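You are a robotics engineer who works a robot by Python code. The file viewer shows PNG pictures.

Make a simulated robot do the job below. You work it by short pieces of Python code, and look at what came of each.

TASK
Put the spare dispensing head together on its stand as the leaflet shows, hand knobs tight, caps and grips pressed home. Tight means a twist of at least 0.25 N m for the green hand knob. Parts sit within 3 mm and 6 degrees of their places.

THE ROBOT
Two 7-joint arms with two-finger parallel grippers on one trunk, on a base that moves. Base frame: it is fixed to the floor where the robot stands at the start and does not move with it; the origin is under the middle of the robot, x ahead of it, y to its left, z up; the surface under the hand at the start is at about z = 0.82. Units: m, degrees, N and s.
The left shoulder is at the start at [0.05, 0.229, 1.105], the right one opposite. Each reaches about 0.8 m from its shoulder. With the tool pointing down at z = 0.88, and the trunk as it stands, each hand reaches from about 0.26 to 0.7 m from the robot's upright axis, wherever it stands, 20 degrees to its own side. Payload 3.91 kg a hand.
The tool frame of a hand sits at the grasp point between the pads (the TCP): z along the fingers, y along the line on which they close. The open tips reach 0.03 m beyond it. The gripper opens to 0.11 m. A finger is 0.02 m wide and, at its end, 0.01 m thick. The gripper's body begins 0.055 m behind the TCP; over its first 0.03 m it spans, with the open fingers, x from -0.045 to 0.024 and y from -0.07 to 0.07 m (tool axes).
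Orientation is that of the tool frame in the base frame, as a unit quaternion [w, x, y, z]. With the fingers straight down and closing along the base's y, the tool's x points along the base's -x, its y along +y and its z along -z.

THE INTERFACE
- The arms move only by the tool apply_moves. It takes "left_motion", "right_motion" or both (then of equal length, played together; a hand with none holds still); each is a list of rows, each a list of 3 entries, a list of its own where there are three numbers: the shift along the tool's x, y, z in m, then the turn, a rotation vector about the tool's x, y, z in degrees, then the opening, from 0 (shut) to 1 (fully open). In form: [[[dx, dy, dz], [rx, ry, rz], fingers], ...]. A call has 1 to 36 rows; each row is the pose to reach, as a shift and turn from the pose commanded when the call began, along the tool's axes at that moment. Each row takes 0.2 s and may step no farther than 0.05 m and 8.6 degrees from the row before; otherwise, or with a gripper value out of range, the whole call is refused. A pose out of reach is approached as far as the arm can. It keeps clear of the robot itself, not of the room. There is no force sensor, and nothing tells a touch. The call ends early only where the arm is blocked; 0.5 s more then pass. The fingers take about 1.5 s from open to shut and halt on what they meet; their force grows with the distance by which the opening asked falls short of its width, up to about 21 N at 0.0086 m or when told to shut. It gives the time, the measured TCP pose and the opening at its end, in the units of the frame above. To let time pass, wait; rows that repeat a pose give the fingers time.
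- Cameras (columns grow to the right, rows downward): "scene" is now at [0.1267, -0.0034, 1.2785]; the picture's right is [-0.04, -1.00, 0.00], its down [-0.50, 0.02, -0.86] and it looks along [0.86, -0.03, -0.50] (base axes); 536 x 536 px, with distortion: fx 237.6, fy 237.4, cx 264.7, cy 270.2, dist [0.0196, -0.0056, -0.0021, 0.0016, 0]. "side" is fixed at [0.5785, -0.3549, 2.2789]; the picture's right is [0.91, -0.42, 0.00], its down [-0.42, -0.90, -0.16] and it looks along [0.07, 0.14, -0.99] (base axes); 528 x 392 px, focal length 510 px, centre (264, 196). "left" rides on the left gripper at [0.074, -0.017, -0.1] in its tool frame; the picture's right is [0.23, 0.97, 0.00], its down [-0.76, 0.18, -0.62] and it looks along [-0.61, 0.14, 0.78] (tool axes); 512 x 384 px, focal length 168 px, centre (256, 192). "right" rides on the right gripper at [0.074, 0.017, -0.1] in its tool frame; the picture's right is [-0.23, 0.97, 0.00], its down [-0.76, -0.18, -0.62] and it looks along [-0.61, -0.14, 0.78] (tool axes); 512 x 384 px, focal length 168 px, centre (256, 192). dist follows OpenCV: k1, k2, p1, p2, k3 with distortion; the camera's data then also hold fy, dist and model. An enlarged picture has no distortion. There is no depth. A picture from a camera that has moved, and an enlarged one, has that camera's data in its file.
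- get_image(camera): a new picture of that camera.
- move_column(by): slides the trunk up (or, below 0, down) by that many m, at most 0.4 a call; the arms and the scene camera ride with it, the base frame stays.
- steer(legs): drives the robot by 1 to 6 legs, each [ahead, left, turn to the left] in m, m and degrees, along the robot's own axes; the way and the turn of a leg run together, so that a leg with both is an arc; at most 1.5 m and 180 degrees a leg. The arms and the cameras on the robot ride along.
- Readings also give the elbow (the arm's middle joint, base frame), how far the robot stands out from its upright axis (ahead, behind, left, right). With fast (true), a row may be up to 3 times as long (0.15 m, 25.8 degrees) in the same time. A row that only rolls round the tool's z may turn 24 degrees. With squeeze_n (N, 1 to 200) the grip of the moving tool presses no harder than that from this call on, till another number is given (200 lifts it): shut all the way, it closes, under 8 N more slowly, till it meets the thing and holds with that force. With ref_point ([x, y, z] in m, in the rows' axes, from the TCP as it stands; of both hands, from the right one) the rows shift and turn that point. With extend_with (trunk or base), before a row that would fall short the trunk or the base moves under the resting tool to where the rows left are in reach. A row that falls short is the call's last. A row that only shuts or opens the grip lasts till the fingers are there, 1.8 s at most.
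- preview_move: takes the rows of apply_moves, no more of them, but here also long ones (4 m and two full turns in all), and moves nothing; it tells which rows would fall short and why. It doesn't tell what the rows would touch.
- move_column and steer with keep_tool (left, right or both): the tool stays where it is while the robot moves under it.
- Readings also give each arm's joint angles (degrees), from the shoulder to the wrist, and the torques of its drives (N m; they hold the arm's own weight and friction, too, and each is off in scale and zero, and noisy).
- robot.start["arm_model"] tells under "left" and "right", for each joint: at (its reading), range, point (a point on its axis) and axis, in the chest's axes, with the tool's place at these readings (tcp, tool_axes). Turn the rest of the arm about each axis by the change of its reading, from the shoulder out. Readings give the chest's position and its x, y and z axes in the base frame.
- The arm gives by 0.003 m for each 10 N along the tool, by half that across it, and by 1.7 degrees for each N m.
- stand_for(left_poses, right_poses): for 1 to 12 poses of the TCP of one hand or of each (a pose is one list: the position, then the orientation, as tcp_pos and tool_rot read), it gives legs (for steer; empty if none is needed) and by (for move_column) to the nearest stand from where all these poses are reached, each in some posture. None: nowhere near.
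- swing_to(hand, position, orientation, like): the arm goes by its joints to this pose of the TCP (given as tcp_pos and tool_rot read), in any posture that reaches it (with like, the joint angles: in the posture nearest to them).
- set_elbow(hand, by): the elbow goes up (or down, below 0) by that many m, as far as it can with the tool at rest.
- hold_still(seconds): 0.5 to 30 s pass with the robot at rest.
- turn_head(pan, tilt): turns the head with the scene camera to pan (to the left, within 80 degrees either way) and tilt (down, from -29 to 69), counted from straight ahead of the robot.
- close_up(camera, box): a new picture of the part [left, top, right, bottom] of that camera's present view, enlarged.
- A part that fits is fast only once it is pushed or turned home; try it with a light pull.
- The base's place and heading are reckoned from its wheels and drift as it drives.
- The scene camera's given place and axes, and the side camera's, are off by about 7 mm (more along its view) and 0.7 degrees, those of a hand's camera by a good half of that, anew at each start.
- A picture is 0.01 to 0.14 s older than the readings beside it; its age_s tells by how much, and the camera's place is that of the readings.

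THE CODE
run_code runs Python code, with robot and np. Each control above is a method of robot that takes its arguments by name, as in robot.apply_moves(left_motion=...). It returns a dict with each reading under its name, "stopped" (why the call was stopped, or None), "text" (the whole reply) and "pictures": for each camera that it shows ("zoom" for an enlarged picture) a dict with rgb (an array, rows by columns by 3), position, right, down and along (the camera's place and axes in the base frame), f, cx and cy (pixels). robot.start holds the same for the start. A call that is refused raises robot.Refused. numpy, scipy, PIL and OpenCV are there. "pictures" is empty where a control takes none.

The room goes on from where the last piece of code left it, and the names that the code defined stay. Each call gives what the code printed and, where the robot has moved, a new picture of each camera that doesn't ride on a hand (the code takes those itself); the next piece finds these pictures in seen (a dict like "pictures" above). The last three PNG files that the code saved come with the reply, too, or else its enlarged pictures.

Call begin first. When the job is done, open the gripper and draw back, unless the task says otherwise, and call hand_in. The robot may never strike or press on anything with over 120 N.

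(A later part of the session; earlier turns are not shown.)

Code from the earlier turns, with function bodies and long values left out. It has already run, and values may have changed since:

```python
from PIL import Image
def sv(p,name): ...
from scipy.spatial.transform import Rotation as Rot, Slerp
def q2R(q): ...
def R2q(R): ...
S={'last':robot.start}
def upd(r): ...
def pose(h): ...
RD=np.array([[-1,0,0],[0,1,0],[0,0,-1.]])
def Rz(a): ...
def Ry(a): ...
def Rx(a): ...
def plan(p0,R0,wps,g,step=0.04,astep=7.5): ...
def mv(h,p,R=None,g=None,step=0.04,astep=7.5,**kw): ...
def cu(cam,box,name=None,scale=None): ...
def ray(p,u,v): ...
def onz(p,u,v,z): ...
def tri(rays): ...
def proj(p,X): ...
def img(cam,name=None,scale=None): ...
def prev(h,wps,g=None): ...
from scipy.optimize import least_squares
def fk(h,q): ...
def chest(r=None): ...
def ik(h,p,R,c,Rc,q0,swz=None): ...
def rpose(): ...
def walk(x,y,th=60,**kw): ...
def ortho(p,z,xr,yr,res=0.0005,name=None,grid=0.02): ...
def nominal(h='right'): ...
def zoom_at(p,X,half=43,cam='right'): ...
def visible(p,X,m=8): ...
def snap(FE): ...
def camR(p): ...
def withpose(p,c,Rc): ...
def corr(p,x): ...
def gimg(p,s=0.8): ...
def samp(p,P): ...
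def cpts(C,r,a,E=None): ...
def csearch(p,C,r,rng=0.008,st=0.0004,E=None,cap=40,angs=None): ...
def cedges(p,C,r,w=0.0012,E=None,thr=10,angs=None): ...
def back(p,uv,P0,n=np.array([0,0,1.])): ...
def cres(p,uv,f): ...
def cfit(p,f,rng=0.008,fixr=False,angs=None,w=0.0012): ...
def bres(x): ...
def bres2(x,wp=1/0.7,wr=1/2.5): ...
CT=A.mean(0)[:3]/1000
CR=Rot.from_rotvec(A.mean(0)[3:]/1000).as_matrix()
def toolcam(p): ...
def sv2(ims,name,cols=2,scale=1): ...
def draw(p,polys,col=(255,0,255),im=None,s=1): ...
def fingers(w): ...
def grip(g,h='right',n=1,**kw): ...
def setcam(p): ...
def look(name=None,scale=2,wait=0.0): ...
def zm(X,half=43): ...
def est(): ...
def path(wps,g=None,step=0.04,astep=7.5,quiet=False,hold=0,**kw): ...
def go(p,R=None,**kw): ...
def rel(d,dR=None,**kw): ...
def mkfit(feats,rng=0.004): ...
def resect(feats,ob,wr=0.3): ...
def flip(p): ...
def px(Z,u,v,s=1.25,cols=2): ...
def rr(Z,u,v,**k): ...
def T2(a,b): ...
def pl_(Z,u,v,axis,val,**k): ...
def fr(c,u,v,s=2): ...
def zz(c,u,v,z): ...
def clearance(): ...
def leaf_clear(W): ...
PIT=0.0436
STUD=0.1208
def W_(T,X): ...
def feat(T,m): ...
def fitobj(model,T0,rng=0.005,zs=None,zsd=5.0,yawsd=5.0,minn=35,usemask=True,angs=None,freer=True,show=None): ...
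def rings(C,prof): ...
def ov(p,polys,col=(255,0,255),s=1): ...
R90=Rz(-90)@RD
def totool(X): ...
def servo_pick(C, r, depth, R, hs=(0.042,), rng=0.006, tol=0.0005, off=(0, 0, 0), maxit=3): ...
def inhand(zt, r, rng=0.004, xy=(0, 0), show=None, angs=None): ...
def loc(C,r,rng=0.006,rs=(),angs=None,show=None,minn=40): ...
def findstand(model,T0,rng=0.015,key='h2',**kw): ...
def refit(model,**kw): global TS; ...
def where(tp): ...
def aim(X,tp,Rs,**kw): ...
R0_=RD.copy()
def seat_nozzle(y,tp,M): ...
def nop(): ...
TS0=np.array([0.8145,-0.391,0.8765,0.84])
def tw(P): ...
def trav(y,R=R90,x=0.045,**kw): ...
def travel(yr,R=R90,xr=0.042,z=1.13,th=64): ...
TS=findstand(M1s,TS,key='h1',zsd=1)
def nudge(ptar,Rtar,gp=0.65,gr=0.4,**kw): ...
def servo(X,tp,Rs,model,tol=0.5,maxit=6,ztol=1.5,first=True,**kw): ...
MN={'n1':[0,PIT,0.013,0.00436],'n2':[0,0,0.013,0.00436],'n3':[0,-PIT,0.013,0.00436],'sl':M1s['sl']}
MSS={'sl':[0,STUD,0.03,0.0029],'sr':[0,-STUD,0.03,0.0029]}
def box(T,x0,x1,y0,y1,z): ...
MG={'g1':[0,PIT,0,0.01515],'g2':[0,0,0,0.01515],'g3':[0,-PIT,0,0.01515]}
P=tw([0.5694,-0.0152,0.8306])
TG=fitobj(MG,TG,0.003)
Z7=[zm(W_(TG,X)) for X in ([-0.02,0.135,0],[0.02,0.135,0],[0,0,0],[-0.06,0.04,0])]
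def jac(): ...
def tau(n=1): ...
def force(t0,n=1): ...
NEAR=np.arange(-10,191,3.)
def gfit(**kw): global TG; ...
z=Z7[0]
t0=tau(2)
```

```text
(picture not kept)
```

```python
rel([0,0,-0.001],quiet=True); w=gfit(); print(w,force(t0))
rel([0,0,0.0018],quiet=True); w=gfit(); print(w,force(t0))
grip(0.0,squeeze_n=20); print(gfit())
rel([0,0,0.02],step=0.005); look('a.png',2)
def toolfit(model,T0,rng=0.003,**kw):
    # fit an object held in the hand; frame: a virtual world in which the tool stands at the origin in orientation R90
    c,Rc=S['cam']; p,R=est(); sav=(S['cam'],S['full'])
    cam=(R90@CT,R90@CR); S['cam']=cam; S['full']=withpose(S['full'],*cam)
    try: T=fitobj(model,T0,rng,**kw)
    finally: S['cam'],S['full']=sav
    return T
TH=toolfit(MG,[0,-0.001,-0.027,0],angs=NEAR,freer=False,usemask=False,show='b.png')
```

```text
fit [559.9   -5.82 827.81   3.45] dr 0.00 rms 0.064 [('g1', 66), ('g2', 63), ('g3', 64)]
[-0.13  1.93 26.51] [ 0.8 -1.4 -8.1]
 fit [559.72  -4.97 828.85   3.48] dr 0.00 rms 0.061 [('g1', 67), ('g2', 62), ('g3', 63)]
[-0.16 -0.03 26.59] [-1.3 -0.8  2.3]
width 0.0449 None
 fit [558.91  -5.9  829.69   3.51] dr -0.00 rms 0.069 [('g1', 65), ('g2', 62), ('g3', 65)]
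[ 0.21 -0.33 26.48]
-> [559.1  -6.2 876.2] err [-2.1  2.3 -1.3] ang [-0. -0. -0.] w 0.0449 elb z 1.3076
 fit [ -0.17   0.33 -26.59  -0.1 ] dr -0.02 rms 0.142 [('g1', 67), ('g2', 63), ('g3', 61)]
at 235 s; pictures: scene, side, a.png, b.png
```

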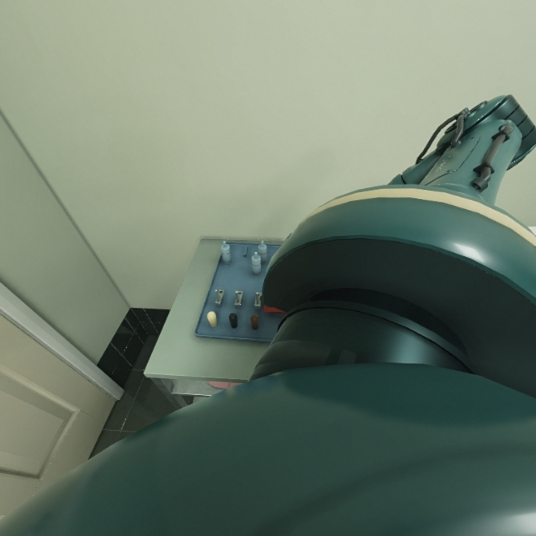

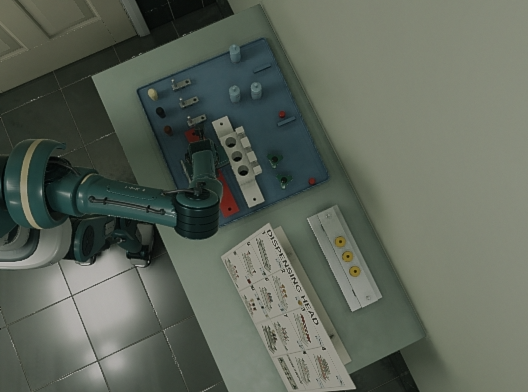

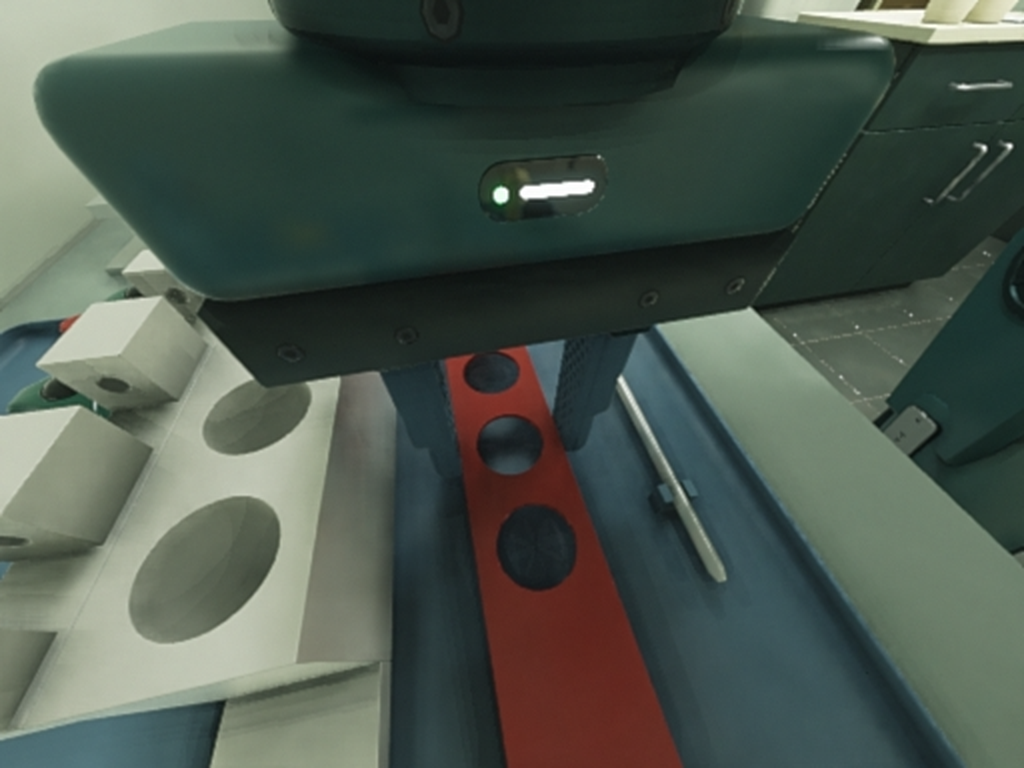

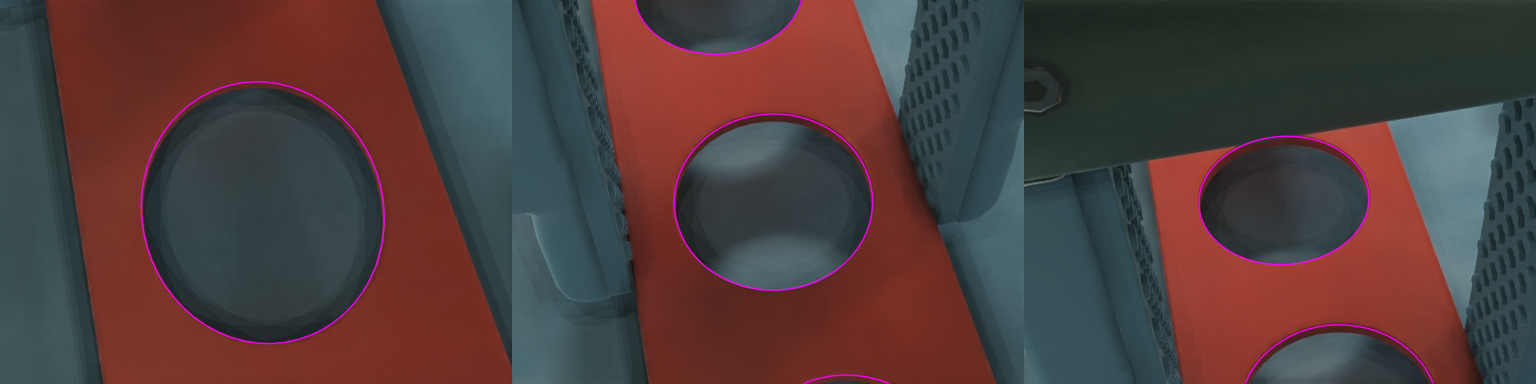

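```python
def fit6(model,T,ob=None,sd=(3,3)):
    ob=ob or S['ob']
    def PR(x): return np.array(T[:3])+x[:3]/1000,Rz(T[3]+x[3])@Rx(x[4])@Ry(x[5])
    def f(x):
        P,R=PR(x); out=[]
        for k,z,uv,g,n in ob:
            m=model[k]; C=P+R@np.array(m[:3]); Q=back(z,uv,C,R[:,2]); out.append((np.linalg.norm(Q-C,axis=1)-m[3])*1000/0.15)
        return np.concatenate(out+[[x[4]/sd[0],x[5]/sd[1]]])
    s=least_squares(f,np.zeros(6),loss='soft_l1'); P,R=PR(s.x)
    print(' fit6',(P*1000).round(2),'yaw,rx,ry',(s.x[3:]+[T[3],0,0]).round(2),'rms %.3f'%(0.15*np.sqrt(np.mean(s.fun[:-2]**2))))
    return P,R
def held(model,T0,sd=(3,0.05),**kw):
    T=toolfit(model,T0,**kw); P,R=fit6(model,T,sd=sd)
    return R90.T@P,R90.T@R,T      # origin and axes of the part in the tool frame
nop(); fit6(MG,TH,sd=(3,0.05))
rel([0,0,0.12],quiet=True)
trav(-0.32)
tpG,RG,TH=held(MG,TH,angs=NEAR,freer=False,usemask=False); print(S['last']['right_gripper_width'])
aim([0.0,0,0.10],tpG,RG.T); look('a.png',1)
```

```text
fit6 [ -0.25   0.12 -27.21] yaw,rx,ry [-0.01 -0.88 -0.01] rms 0.098
robot [0.0373, -0.3336, 66.5] stop None
 fit [ -0.17   0.35 -26.61  -0.17] dr -0.01 rms 0.109 [('g1', 67), ('g2', 63), ('g3', 65)]
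 fit6 [ -0.2    0.24 -26.94] yaw,rx,ry [-0.12 -0.49  0.01] rms 0.090
0.0449
-> [ 814.8 -376.9 1004.3] err [-0.7  4.   0.5] ang [ 0.  -0.2  0.2] w 0.0449 elb z 1.272
at 243 s; pictures: scene, side, n.png, a.png
```

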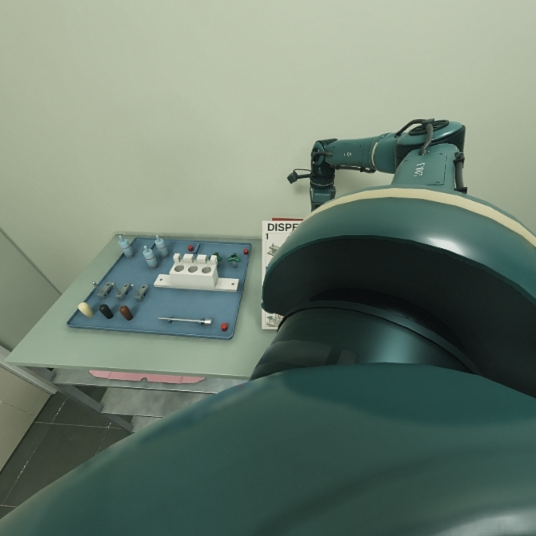

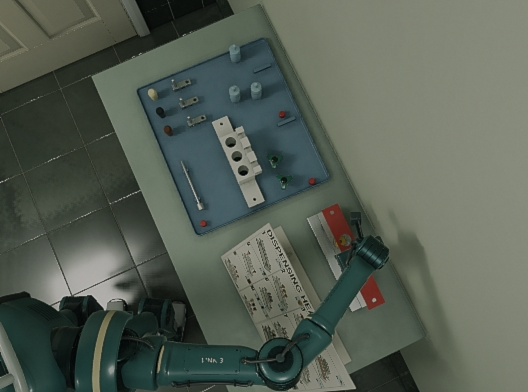

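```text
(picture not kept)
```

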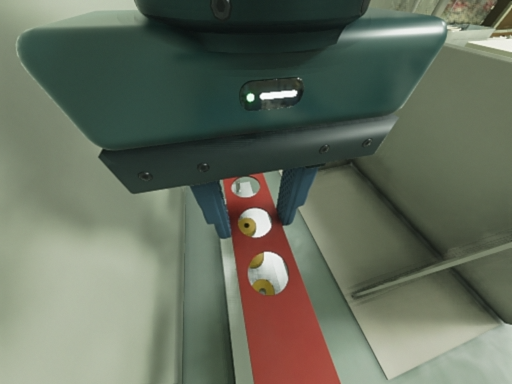

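```python
aim([-0.05,0.03,0.10],tpG,RG.T,quiet=True); look()
MN['sl']=[0,STUD,0.03,0.0029]
TS=findstand(MN,TS,key='n1',rng=0.012,zsd=1.5,freer=True)
aim([0,0,0.06],tpG,RG.T,quiet=True)
aim([0,0,0.039],tpG,RG.T,quiet=True,step=0.01); look()
Mn={k:MN[k] for k in ('n1','n2')}
refit(Mn,zsd=0.7,yawsd=0.03,freer=True,show='a.png',minn=30); print(where(tpG),clearance())
```

```text
fit [ 817.46 -372.35  876.53    2.95] dr 0.03 rms 0.058 [('n1', 90), ('n2', 90), ('sl', 46)]
 fit [ 816.95 -370.48  874.78    2.91] dr 0.12 rms 0.054 [('n1', 90), ('n2', 48)]
[ 0.86249907 -3.64035713 39.28235876] 0.112
at 246 s; pictures: scene, side, a.png
```

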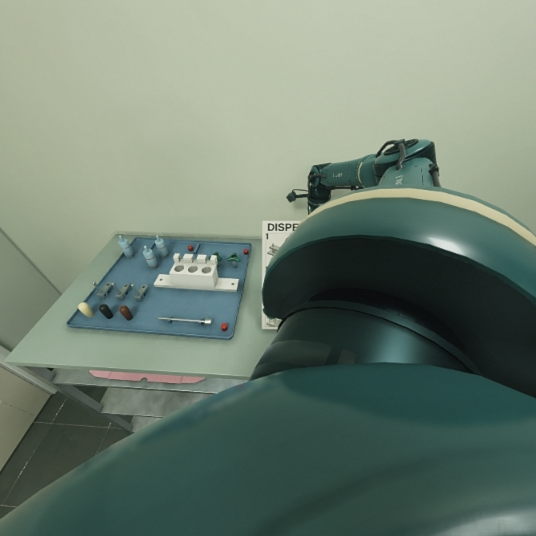

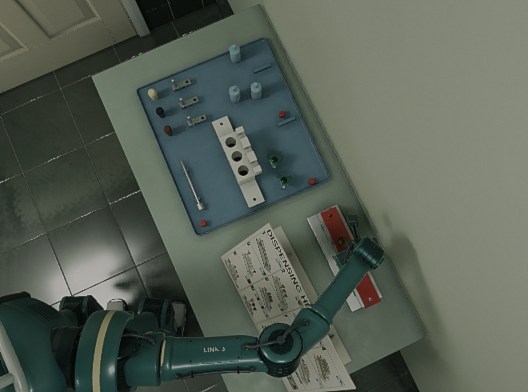

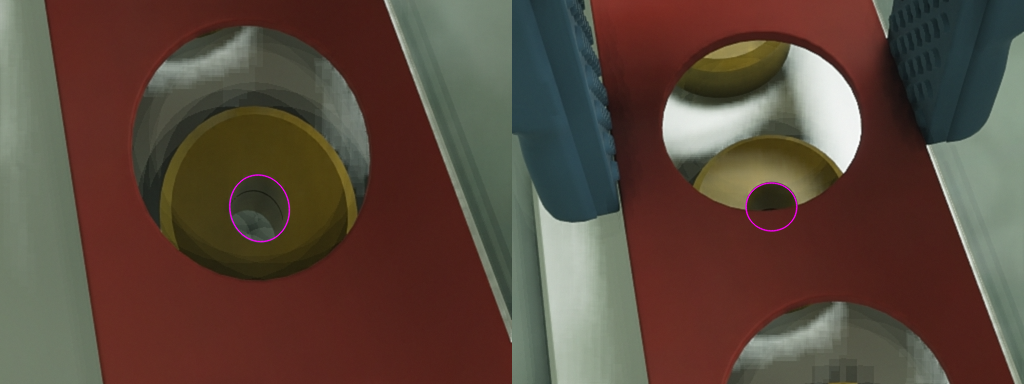

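```python
nop()
kw=dict(zsd=0.7,yawsd=0.03,freer=True,minn=30)
servo([0,0,0.036],tpG,RG.T,Mn,tol=0.45,first=False,**kw)
t0=tau(2)
rel([0,0,-0.005],step=0.0015,quiet=True); refit(Mn,**kw); print(where(tpG),force(t0))
rel([0,0,-0.006],step=0.0015,quiet=True); refit(Mn,**kw); print(where(tpG),force(t0))
_=held(MG,TH,angs=NEAR,freer=False,usemask=False)
p=cu('side',[300,195,400,320],'a.png',1)
```

```text
fit [ 816.   -371.33  875.73    2.88] dr 0.08 rms 0.053 [('n1', 89), ('n2', 90)]
  off [-0.55 -0.52 -0.09] [-0.31  0.07  0.12]
 fit [ 816.61 -370.62  875.85    2.86] dr 0.08 rms 0.052 [('n1', 89), ('n2', 90)]
  off [-0.62  0.34  0.78] [0.17 0.1  0.15]
 fit [ 816.65 -372.65  875.77    2.86] dr 0.08 rms 0.047 [('n1', 90), ('n2', 90)]
  off [ 0.28 -0.58 -0.1 ] [ 0.26 -0.03  0.23]
 fit [ 817.34 -372.01  876.62    2.84] dr 0.08 rms 0.054 [('n1', 89), ('n2', 90)]
  off [-0.17 -0.02 -0.35] [-0.12  0.01 -0.32]
 fit [ 816.55 -372.64  876.04    2.85] dr 0.07 rms 0.046 [('n1', 88), ('n2', 90)]
[-0.31678243 -0.71984462 30.42792664] [ 1.8  0.4 -0.4]
 fit [ 817.57 -372.11  876.08    2.82] dr 0.07 rms 0.046 [('n1', 86), ('n2', 90)]
[-0.2606861  -0.30909963 23.62281831] [ 1.3 -0.5 -0.2]
 fit [ -0.18   0.3  -26.68  -0.08] dr -0.01 rms 0.121 [('g1', 61), ('g2', 60), ('g3', 61)]
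 fit6 [ -0.23   0.16 -27.09] yaw,rx,ry [-0.   -0.59 -0.01] rms 0.104
at 251 s; pictures: scene, side, n.png, a.png
```

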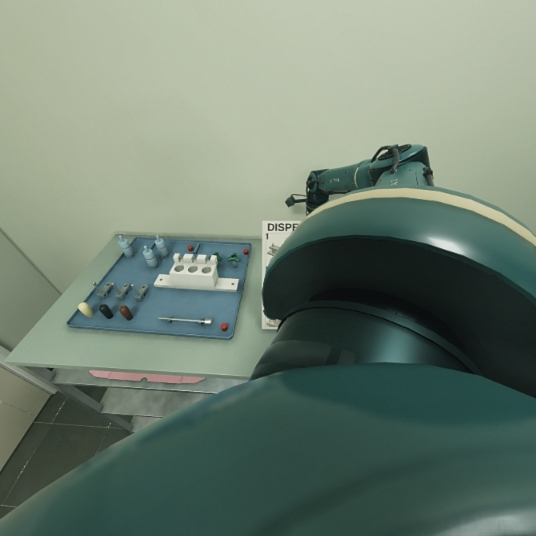

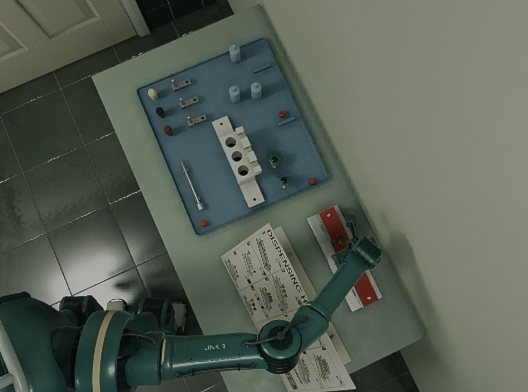

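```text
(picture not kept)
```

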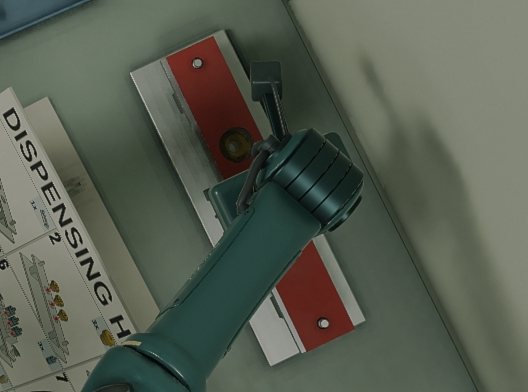

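```python
for dz in (0.006,0.006,0.005):
    w=where(tpG); rel(Rz(TS[3])@np.array([-(w[0]+0.25)*0.0005,-(w[1]+0.35)*0.0005,-dz]),step=0.002,quiet=True); refit(Mn,**kw); f=force(t0); print(where(tpG),f)
    assert f[2]>-6
w=where(tpG); rel([0,0,-(w[2]-3.6)/1000],step=0.002,quiet=True); refit(Mn,**kw); print(where(tpG),force(t0),clearance())
grip(0.52); rel([0,0,0.05],quiet=True); aim([0,0,0.13],[0,0,0],Rz(-30)@RD,g=1.0,quiet=True); aim([0.0,-0.01,0.125],[0,0,0],R0_,quiet=True)
refit(MSS,yawsd=2,freer=True,minn=30,usemask=False)
for k in ('n1','n2','n3'):
    g=loc(W_(TS,MN[k][:3]),0.00433); X=Rz(TS[3]).T@(g[:3]-TS[:3]); print(k,(X*1000).round(2)); MN[k]=[X[0],X[1],0.013,0.00433]
z=withpose(cu('right',[130,70,390,265]),*S['cam'])
Image.fromarray(ov(z,[box(TS,-22.5,22.5,-136.5,136.5,3)],s=2)).save('a.png')
```

```text
fit [ 817.7  -372.68  874.25    2.79] dr 0.06 rms 0.041 [('n1', 88), ('n2', 90)]
[-0.05373478 -0.54520126 18.21743821] [ 1.4 -0.8 -1.2]
 fit [ 816.64 -371.7   876.12    2.8 ] dr 0.06 rms 0.026 [('n1', 90), ('n2', 90)]
[-0.12294327 -0.35135184 13.08299595] [ 2.1 -0.4 -2.2]
 fit [ 818.43 -371.93  874.65    2.37] dr 0.08 rms 0.038 [('n1', 90), ('n2', 90)]
[-0.04218214 -0.30301885  7.9020298 ] [ 0.5 -0.9 -0.4]
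 fit [ 815.76 -371.56  874.14    2.06] dr 0.09 rms 0.037 [('n1', 90), ('n2', 90)]
[-0.58826023 -0.60022294  4.46076847] [ 1.7 -0.4 -1.2] 0.088
width 0.0572 None
 fit [ 816.65 -370.76  873.9     2.04] dr 0.04 rms 0.166 [('sl', 53), ('sr', 37)]
 loc [ 815.85 -328.87  886.9     4.43] 90
n1 [ 0.68 41.89 13.  ]
 loc [ 818.18 -373.08  886.9     4.42] 90
n2 [ 1.45 -2.38 13.  ]
 loc [ 820.39 -417.19  886.9     4.41] 90
n3 [  2.08 -46.54  13.  ]
at 260 s; pictures: scene, side, a.png
```

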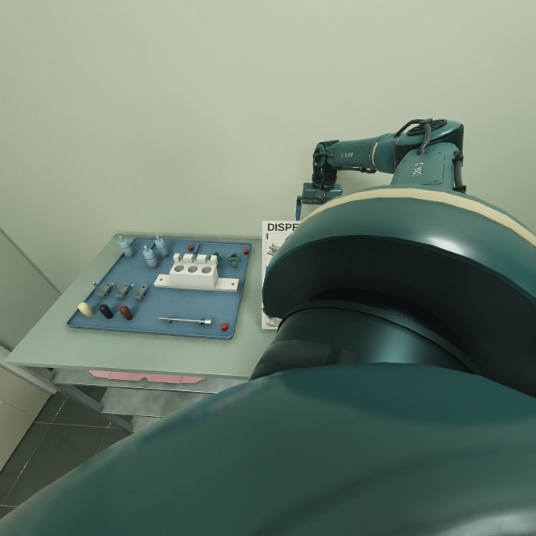

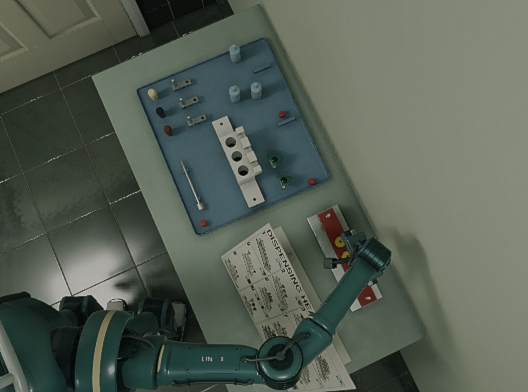

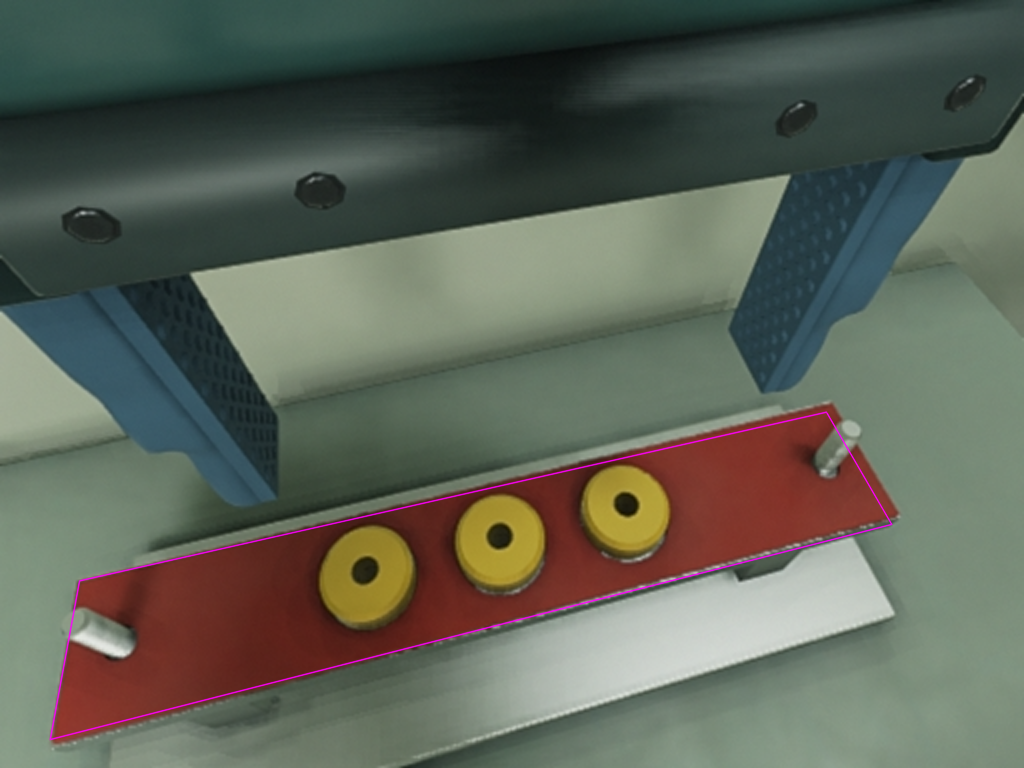

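```python
MN={'n1':[0,PIT,0.013,0.00433],'n2':[0,0,0.013,0.00433],'n3':[0,-PIT,0.013,0.00433]}
TS=np.array([0.817,-0.372,0.876,2.85]); TS=fitobj(MN,TS,0.004,zsd=1,yawsd=0.1)
TS=fitobj(MSS,TS,0.0012,yawsd=2,zsd=2,usemask=False,show='b.png')
for k in ('n1','n2','n3'):
    g=loc(W_(TS,MN[k][:3]),0.00433); X=Rz(TS[3]).T@(g[:3]-TS[:3]); print(k,(X*1000).round(2)); MN[k]=[X[0],X[1],0.013,0.00433]
z=withpose(cu('right',[130,70,390,265]),*S['cam'])
Image.fromarray(ov(z,[box(TS,-22.5,22.5,-136.5,136.5,3)],s=2)).save('a.png')
```

```text
fit [ 817.08 -372.99  876.98    2.93] dr 0.03 rms 0.041 [('n1', 90), ('n2', 90), ('n3', 90)]
 fit [ 817.19 -372.77  877.52    2.88] dr 0.05 rms 0.037 [('sl', 60), ('sr', 85)]
 loc [ 814.65 -329.52  890.52    4.36] 90
n1 [-0.36 43.32 13.  ]
 loc [ 816.94 -373.02  890.52    4.34] 90
n2 [-0.26 -0.23 13.  ]
 loc [ 819.11 -416.38  890.52    4.33] 90
n3 [ -0.27 -43.65  13.  ]
at 260 s; pictures: b.png, a.png
```

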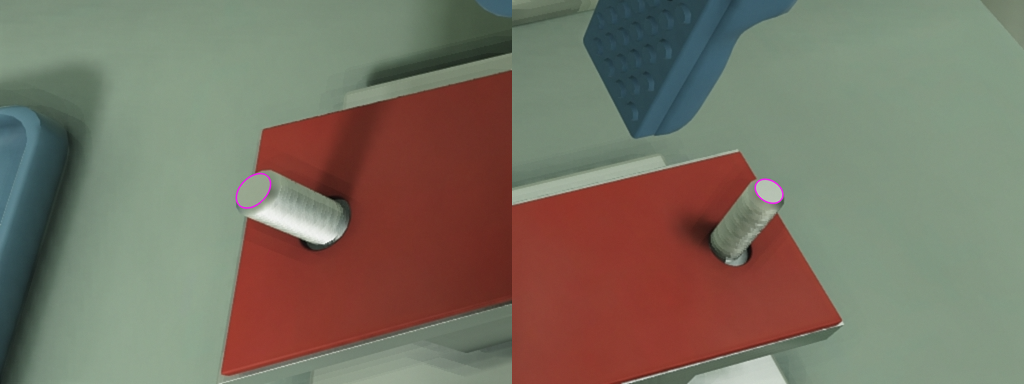

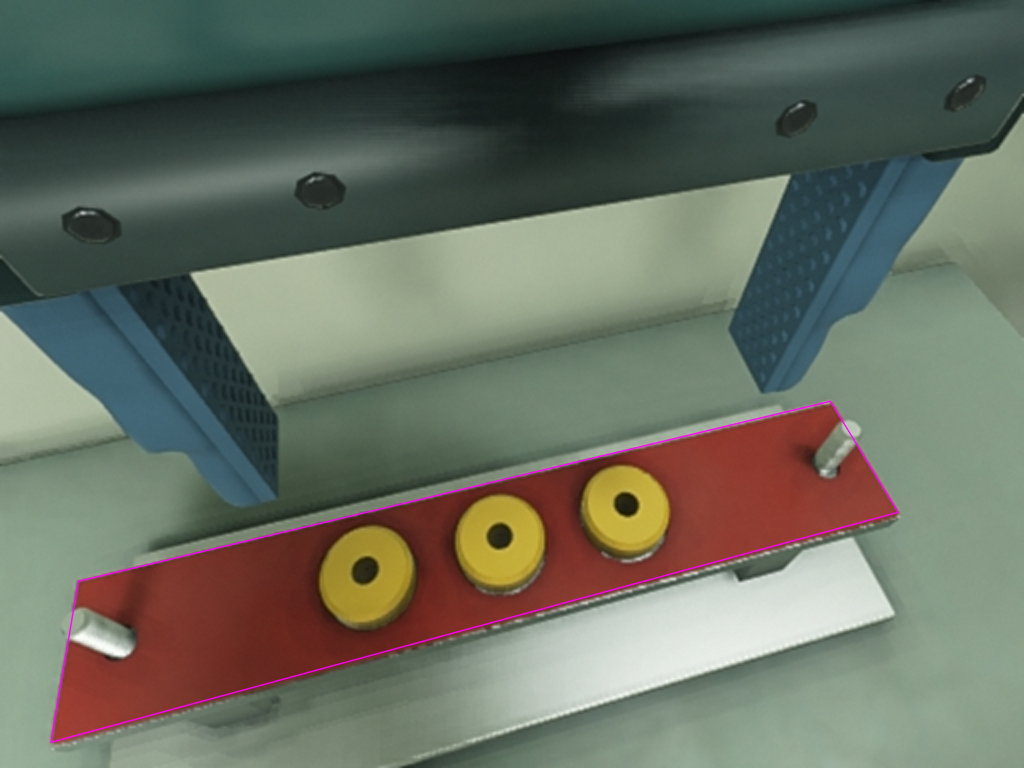

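```python
trav(0.04)
R270=Rz(-270)@RD
MB={'b1':[0,PIT,0,0.01537],'b2':[0,0,0,0.01537],'b3':[0,-PIT,0,0.01537]}
P=tw([0.6488,-0.0149,0.896]); TB=np.array([*P,-0.46+TS[3]-TS0[3]])
go([P[0],P[1],1.08],Rz(-180)@RD,g=0.85,quiet=True); go(W_(TB,[0.0105,0,0.10]),Rz(TB[3])@R270); look()
TB=findstand(MB,TB,key='b2',zsd=2); print(S['last']['right_joint angles'])
go(W_(TB,[0.0105,-0.03,0.085]),Rz(TB[3])@R270,quiet=True); look(); TB=fitobj(MB,TB,0.003)
z=withpose(cu('right',[110,0,400,218]),*S['cam'])
Image.fromarray(ov(z,[box(TB,-26,26,-66,66,0),box(TB,28,47,-68,68,21),box(TB,-24,24,-137,137,-57.4)],s=2)).save('a.png')
```

```text
robot [0.0305, 0.0425, 66.4] stop None
-> [648.7  -2.5 996. ] err [-1.7 -1.9  0.4] ang [-0.2  0.2 -0.1] w 0.094 elb z 1.4025
 fit [6.3780e+02 3.5000e-01 8.9685e+02 1.9100e+00] dr 0.02 rms 0.059 [('b1', 90), ('b2', 90), ('b3', 90)]
[15.7, 122.7, -65.6, 107.4, -61.9, 41.3, 135.5]
 fit [6.3909e+02 5.5000e-01 8.9583e+02 1.9200e+00] dr 0.02 rms 0.060 [('b1', 86), ('b2', 89), ('b3', 90)]
at 273 s; pictures: scene, side, a.png
```

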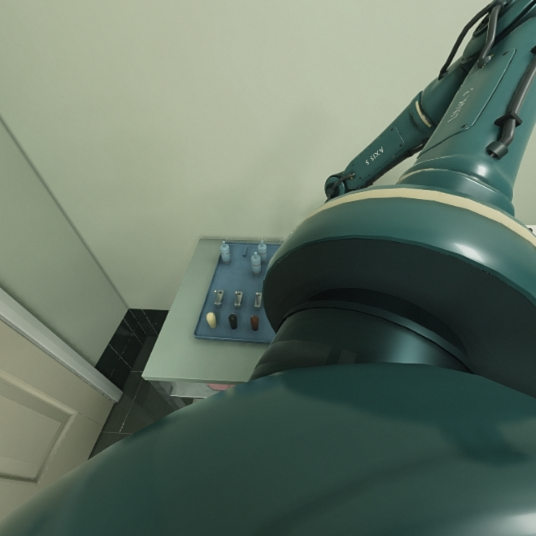

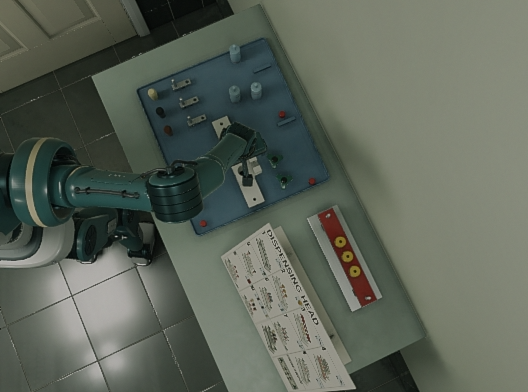

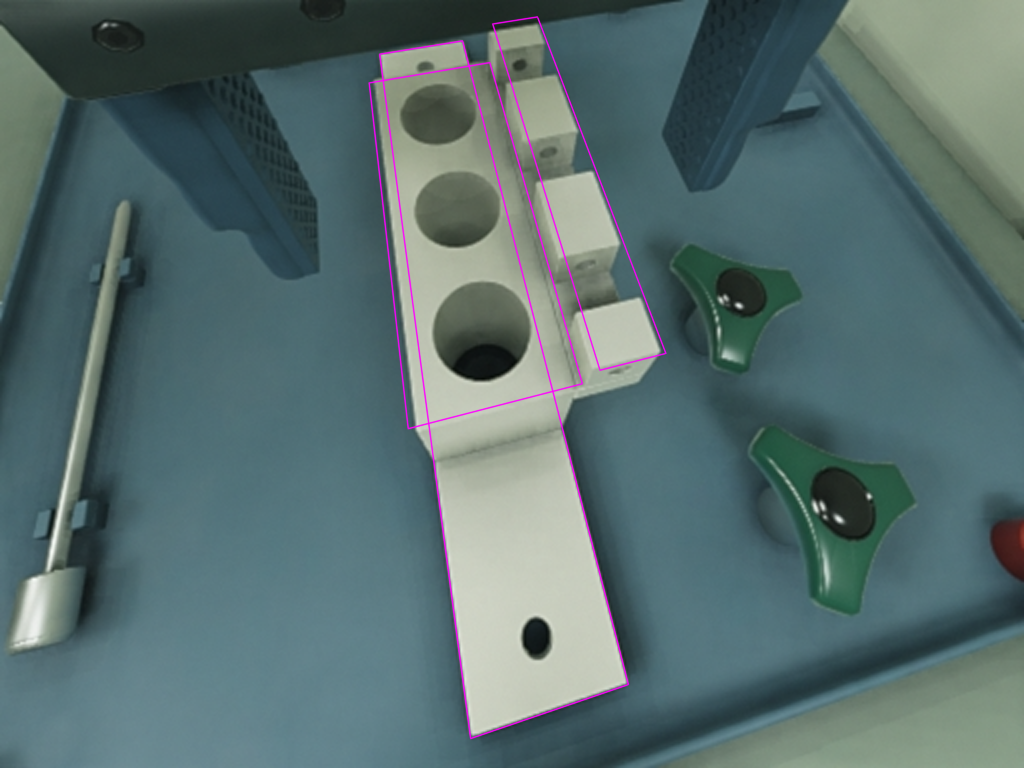

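```python
def bfit():
    global TB
    look(); TB=fitobj(MB,TB,0.003,usemask=False,yawsd=1); p,R=est()
    return (Rz(TB[3]).T@(p-TB[:3])*1000).round(2),np.degrees(Rot.from_matrix(Rz(TB[3]).T@R@R270.T).as_rotvec()).round(2)
go(W_(TB,[0.0105,0,0.06]),Rz(TB[3])@R270,g=0.78,quiet=True); print(bfit())
go(W_(TB,[0.0105,0,0.010]),Rz(TB[3])@R270,quiet=True,step=0.015); print(bfit())
nudge(W_(TB,[0.0105,0,0.010]),Rz(TB[3])@R270); print(bfit())
print('before'); tpB,RB,THB=held(MB,[0.0105,0,-0.010,0],sd=(3,3),usemask=False,rng=0.003); t0=tau(2)
grip(0.0,squeeze_n=200); look()
print('gripped'); tpB,RB,THB=held(MB,THB,sd=(3,3),usemask=False)
rel([0,0,0.02],step=0.005); look('a.png',2)
print('lifted'); tpB,RB,THB=held(MB,THB,sd=(3,3),usemask=False,show='b.png'); print(force(t0,2))
```

```text
fit [6.3858e+02 6.0000e-02 8.9658e+02 1.8800e+00] dr 0.04 rms 0.057 [('b1', 90), ('b2', 90), ('b3', 90)]
(array([11.84, -1.18, 59.57]), array([-0.08,  0.14,  0.06]))
 fit [6.3848e+02 3.8000e-01 8.9580e+02 1.9100e+00] dr 0.02 rms 0.110 [('b1', 47), ('b2', 85), ('b3', 90)]
(array([10.45,  1.38, 12.85]), array([-0.01,  0.13,  0.11]))
 fit [638.53  -1.44 895.47   1.93] dr 0.03 rms 0.075 [('b1', 41), ('b2', 85), ('b3', 90)]
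(array([10.12,  0.62, 10.94]), array([-0.01,  0.22,  0.15]))
before
 fit [ 10.08   0.59 -10.98  -0.14] dr 0.03 rms 0.067 [('b1', 90), ('b2', 86), ('b3', 39)]
 fit6 [ 10.09   0.65 -10.85] yaw,rx,ry [-0.16  0.11  0.24] rms 0.069
width 0.0701 None
gripped
 fit [ 10.81   0.49 -11.16  -0.11] dr 0.02 rms 0.076 [('b1', 90), ('b2', 90), ('b3', 41)]
 fit6 [ 10.81   0.53 -11.06] yaw,rx,ry [-0.13  0.08  0.22] rms 0.075
-> [6.490e+02 3.000e-01 9.264e+02] err [-1.   2.2 -0.1] ang [ 0.   0.3 -0.1] w 0.0701 elb z 1.3583
lifted
 fit [ 10.82   0.52 -11.1   -0.11] dr 0.03 rms 0.069 [('b1', 90), ('b2', 84), ('b3', 37)]
 fit6 [ 10.82   0.56 -11.02] yaw,rx,ry [-0.14  0.07  0.27] rms 0.070
[1.3 1.5 3. ]
at 279 s; pictures: scene, side, a.png, b.png
```

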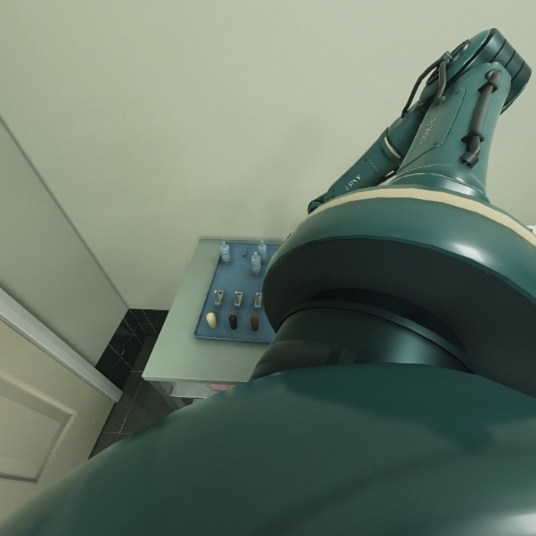

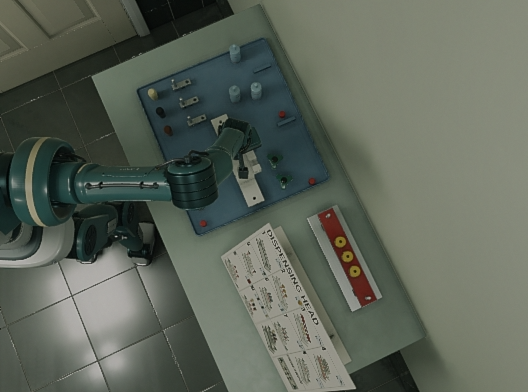

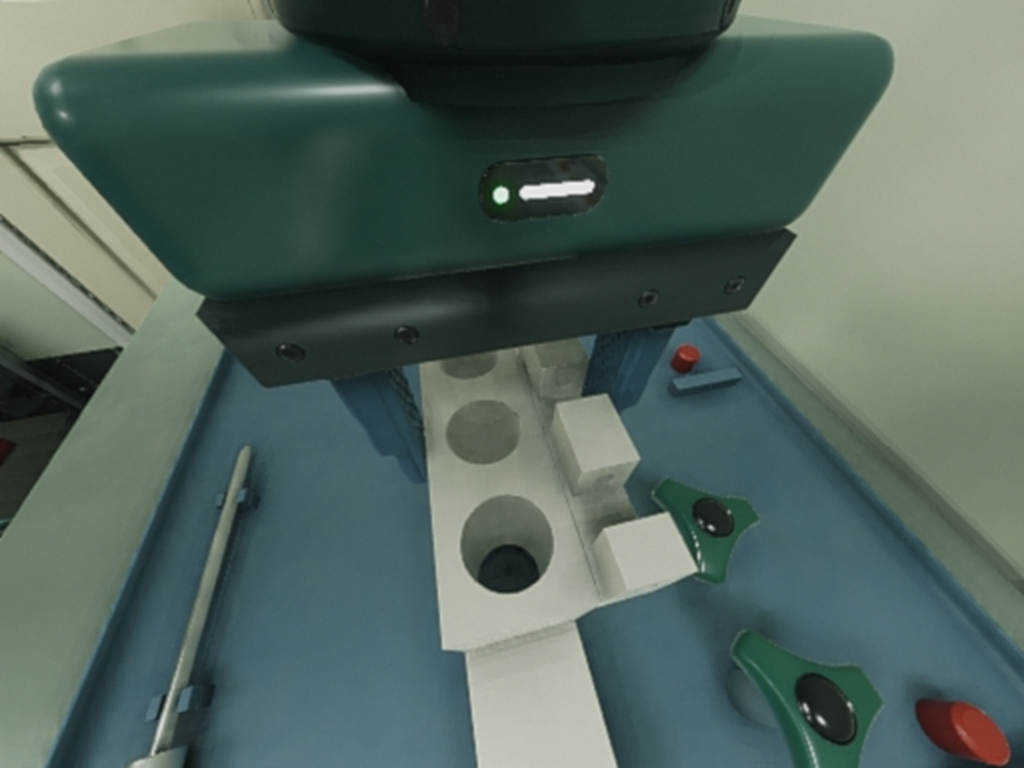

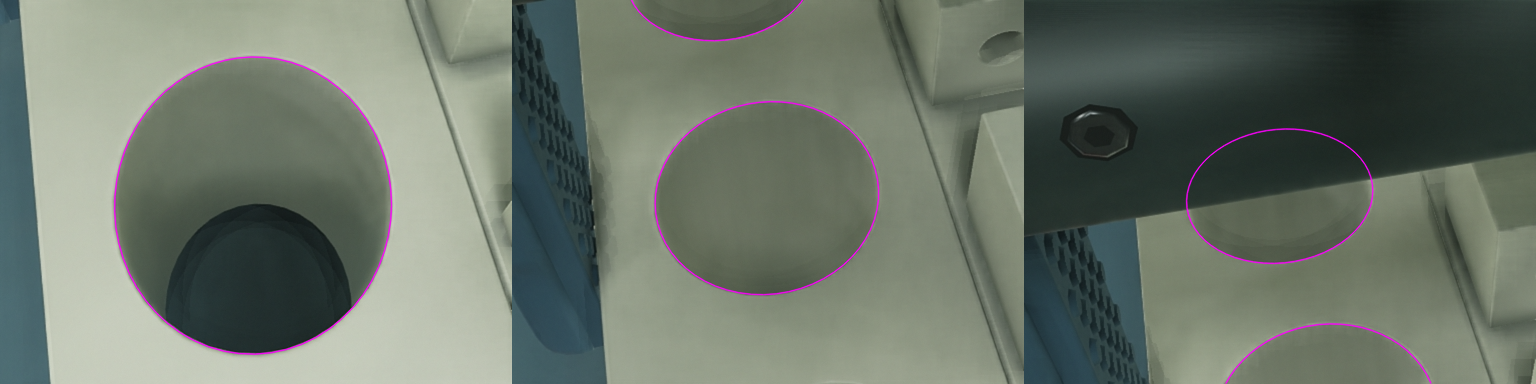

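```python
nop()
rel([0,0,0.14],step=0.03,quiet=True)
p,R=est(); go(p,Rz(-180)@RD,quiet=True,astep=6); go(p,R90,quiet=True,astep=6)
trav(-0.32)
tpB,RB,THB=held(MB,THB,sd=(3,3),usemask=False); print(S['last']['right_gripper_width'])
aim([0.0,0.0,0.17],tpB,RB.T,quiet=True); aim([-0.048,0.0,0.145],tpB,RB.T); look('a.png',2); print(clearance())
```

```text
robot [0.0397, -0.3337, 66.4] stop None
 fit [ 10.68   0.55 -10.95  -0.08] dr 0.04 rms 0.057 [('b1', 79), ('b2', 90), ('b3', 44)]
 fit6 [ 10.69   0.61 -10.85] yaw,rx,ry [-0.13  0.14  0.47] rms 0.055
0.0701
-> [ 758.5 -376.3 1033.3] err [-2.1  1.8 -0.1] ang [-0.1 -0.1 -0. ] w 0.0701 elb z 1.329
0.171
at 294 s; pictures: scene, side, n.png, a.png
```

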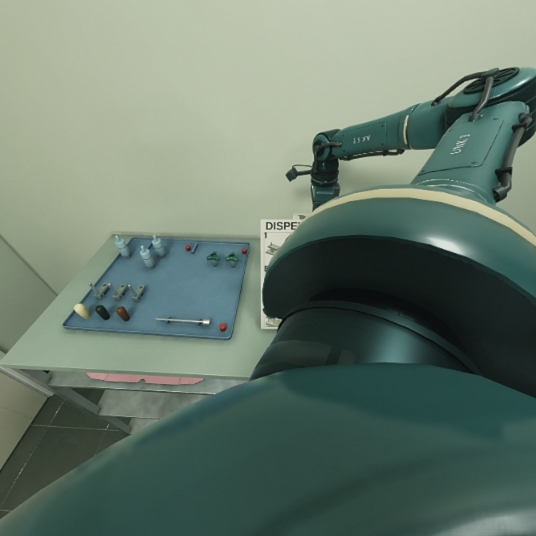

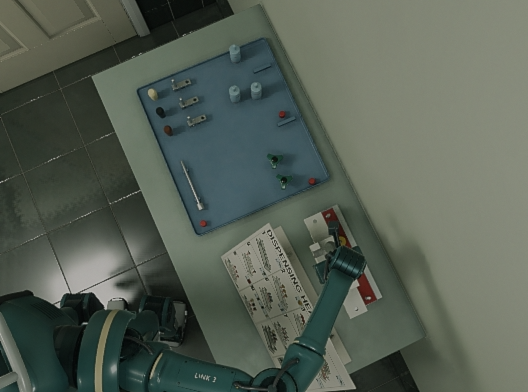

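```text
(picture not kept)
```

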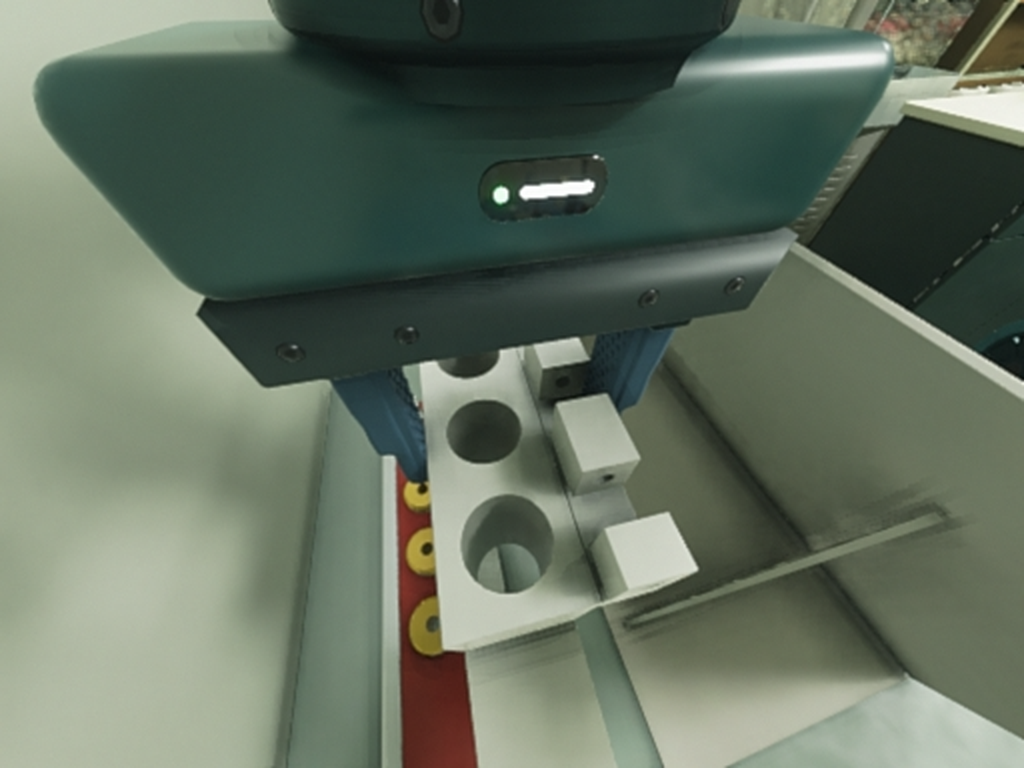

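```python
aim([-0.056,0.03,0.145],tpB,RB.T,quiet=True); look()
MN['sl']=[0,STUD,0.03,0.0029]
TS=findstand(MN,TS,key='n2',rng=0.012,zsd=1.5,freer=True,show='a.png',minn=50)
aim([0,0,0.135],tpB,RB.T,quiet=True)
aim([0,0,0.112],tpB,RB.T,quiet=True,step=0.01); look('b.png',1)
Mn={'n1':MN['n1']}
kw=dict(zsd=0.3,yawsd=0.02,freer=True,minn=30)
refit(Mn,show='c.png',**kw); print(where(tpB),clearance())
```

```text
fit [ 817.05 -368.1   876.81    3.16] dr 0.06 rms 0.161 [('n1', 90), ('n2', 90), ('sl', 60)]
 fit [ 817.82 -368.55  876.81    3.16] dr 0.17 rms 0.057 [('n1', 68)]
[-1.78274841e-01 -3.61203030e-02  1.14671587e+02] 0.153
at 297 s; pictures: scene, side, a.png, b.png, c.png
```

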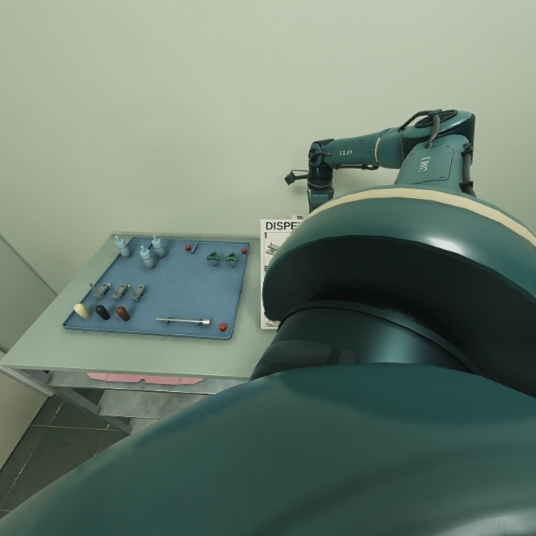

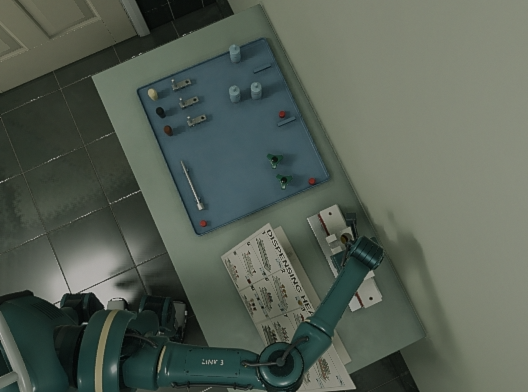

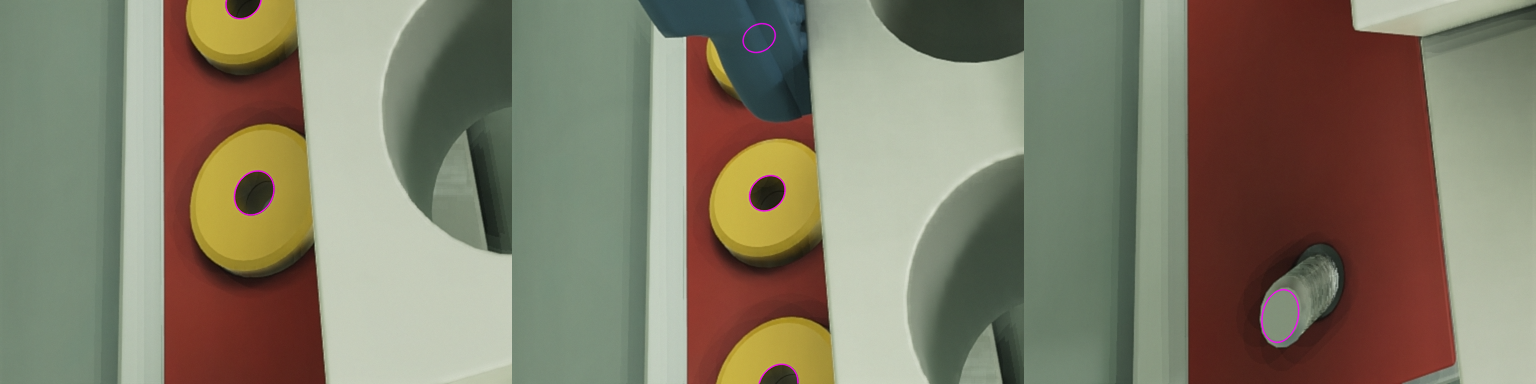

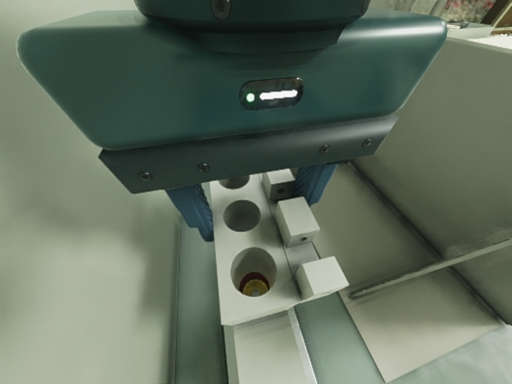

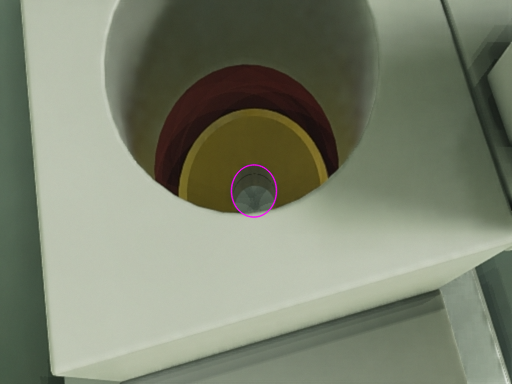

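```python
def ledges(p,P0,P1,nrm,w=0.002,n=40,thr=10):
    P0,P1,nrm=map(np.array,(P0,P1,nrm)); s=np.linspace(0,1,n); t=np.linspace(-w,w,61)
    P=P0+(P1-P0)*s[:,None,None]+nrm*t[None,:,None]
    v,ok=samp(p,P); g=np.linalg.norm(v[:,2:]-v[:,:-2],axis=-1); out=[]
    for i in range(n):
        k=g[i].argmax()
        if not ok[i].all() or k<2 or k>len(g[i])-3: continue
        if np.linalg.norm(v[i,min(60,k+7)]-v[i,max(0,k-5)])<thr: continue
        ww=np.clip(g[i,max(0,k-6):k+7]-0.6*g[i,k],0,None); kk=(ww*np.arange(max(0,k-6),max(0,k-6)+len(ww))).sum()/ww.sum()
        out.append(P0+(P1-P0)*s[i]+nrm*np.interp(kk+1,np.arange(61),t))
    return np.array(out).reshape(-1,3)
def yedge(T,x,y0,y1,z,w=0.002,show=None):
    pts=[]; ims=[]
    n=int(np.ceil((y1-y0)/50)); ys=np.linspace(y0,y1,n+1)
    for a,b in zip(ys[:-1],ys[1:]):
        A,B=W_(T,[x/1e3,a/1e3,z/1e3]),W_(T,[x/1e3,b/1e3,z/1e3]); zz_=zm((A+B)/2); e=ledges(zz_,A,B,Rz(T[3])[:,0],w); pts.append(e)
        if show and len(e): ims.append(ov(zz_,[e]))
    Q=(np.vstack(pts)-T[:3])@Rz(T[3])*1000
    s=least_squares(lambda u:Q[:,0]-(u[0]-np.radians(u[1])*(Q[:,1]-(y0+y1)/2)),[np.median(Q[:,0]),0],loss='cauchy',f_scale=0.1)
    print(' edge x %.2f dyaw %.3f inl %d/%d'%(s.x[0],s.x[1],(np.abs(s.fun)<0.2).sum(),len(Q)))
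    if show: sv2(ims,show,len(ims))
    return s.x
e=yedge(TS,47,40,118,-44,0.003,show='a.png')
z=toolcam(zoom_at(toolcam(S['full']),tpB+RB@np.array([0,PIT,-0.0695]))); z=withpose(z,RB.T@(CT-tpB),RB.T@CR)
g,uv,n=cfit(z,[0,PIT,-0.0695,0.01537],0.002,angs=np.arange(185,356,2.),fixr=True); print('bore bottom',(g*1000).round(2),n)
g,uv,n=cfit(z,[0,PIT,-0.0695,0.01537],0.002,angs=np.arange(185,356,2.)); print('bore bottom',(g*1000).round(2),n)
```

```text
edge x 47.18 dyaw 0.163 inl 53/54
bore bottom [  0.45  43.2  -69.5   15.37] 85
bore bottom [  0.45  43.1  -69.5   15.29] 85
at 297 s; pictures: a.png
```

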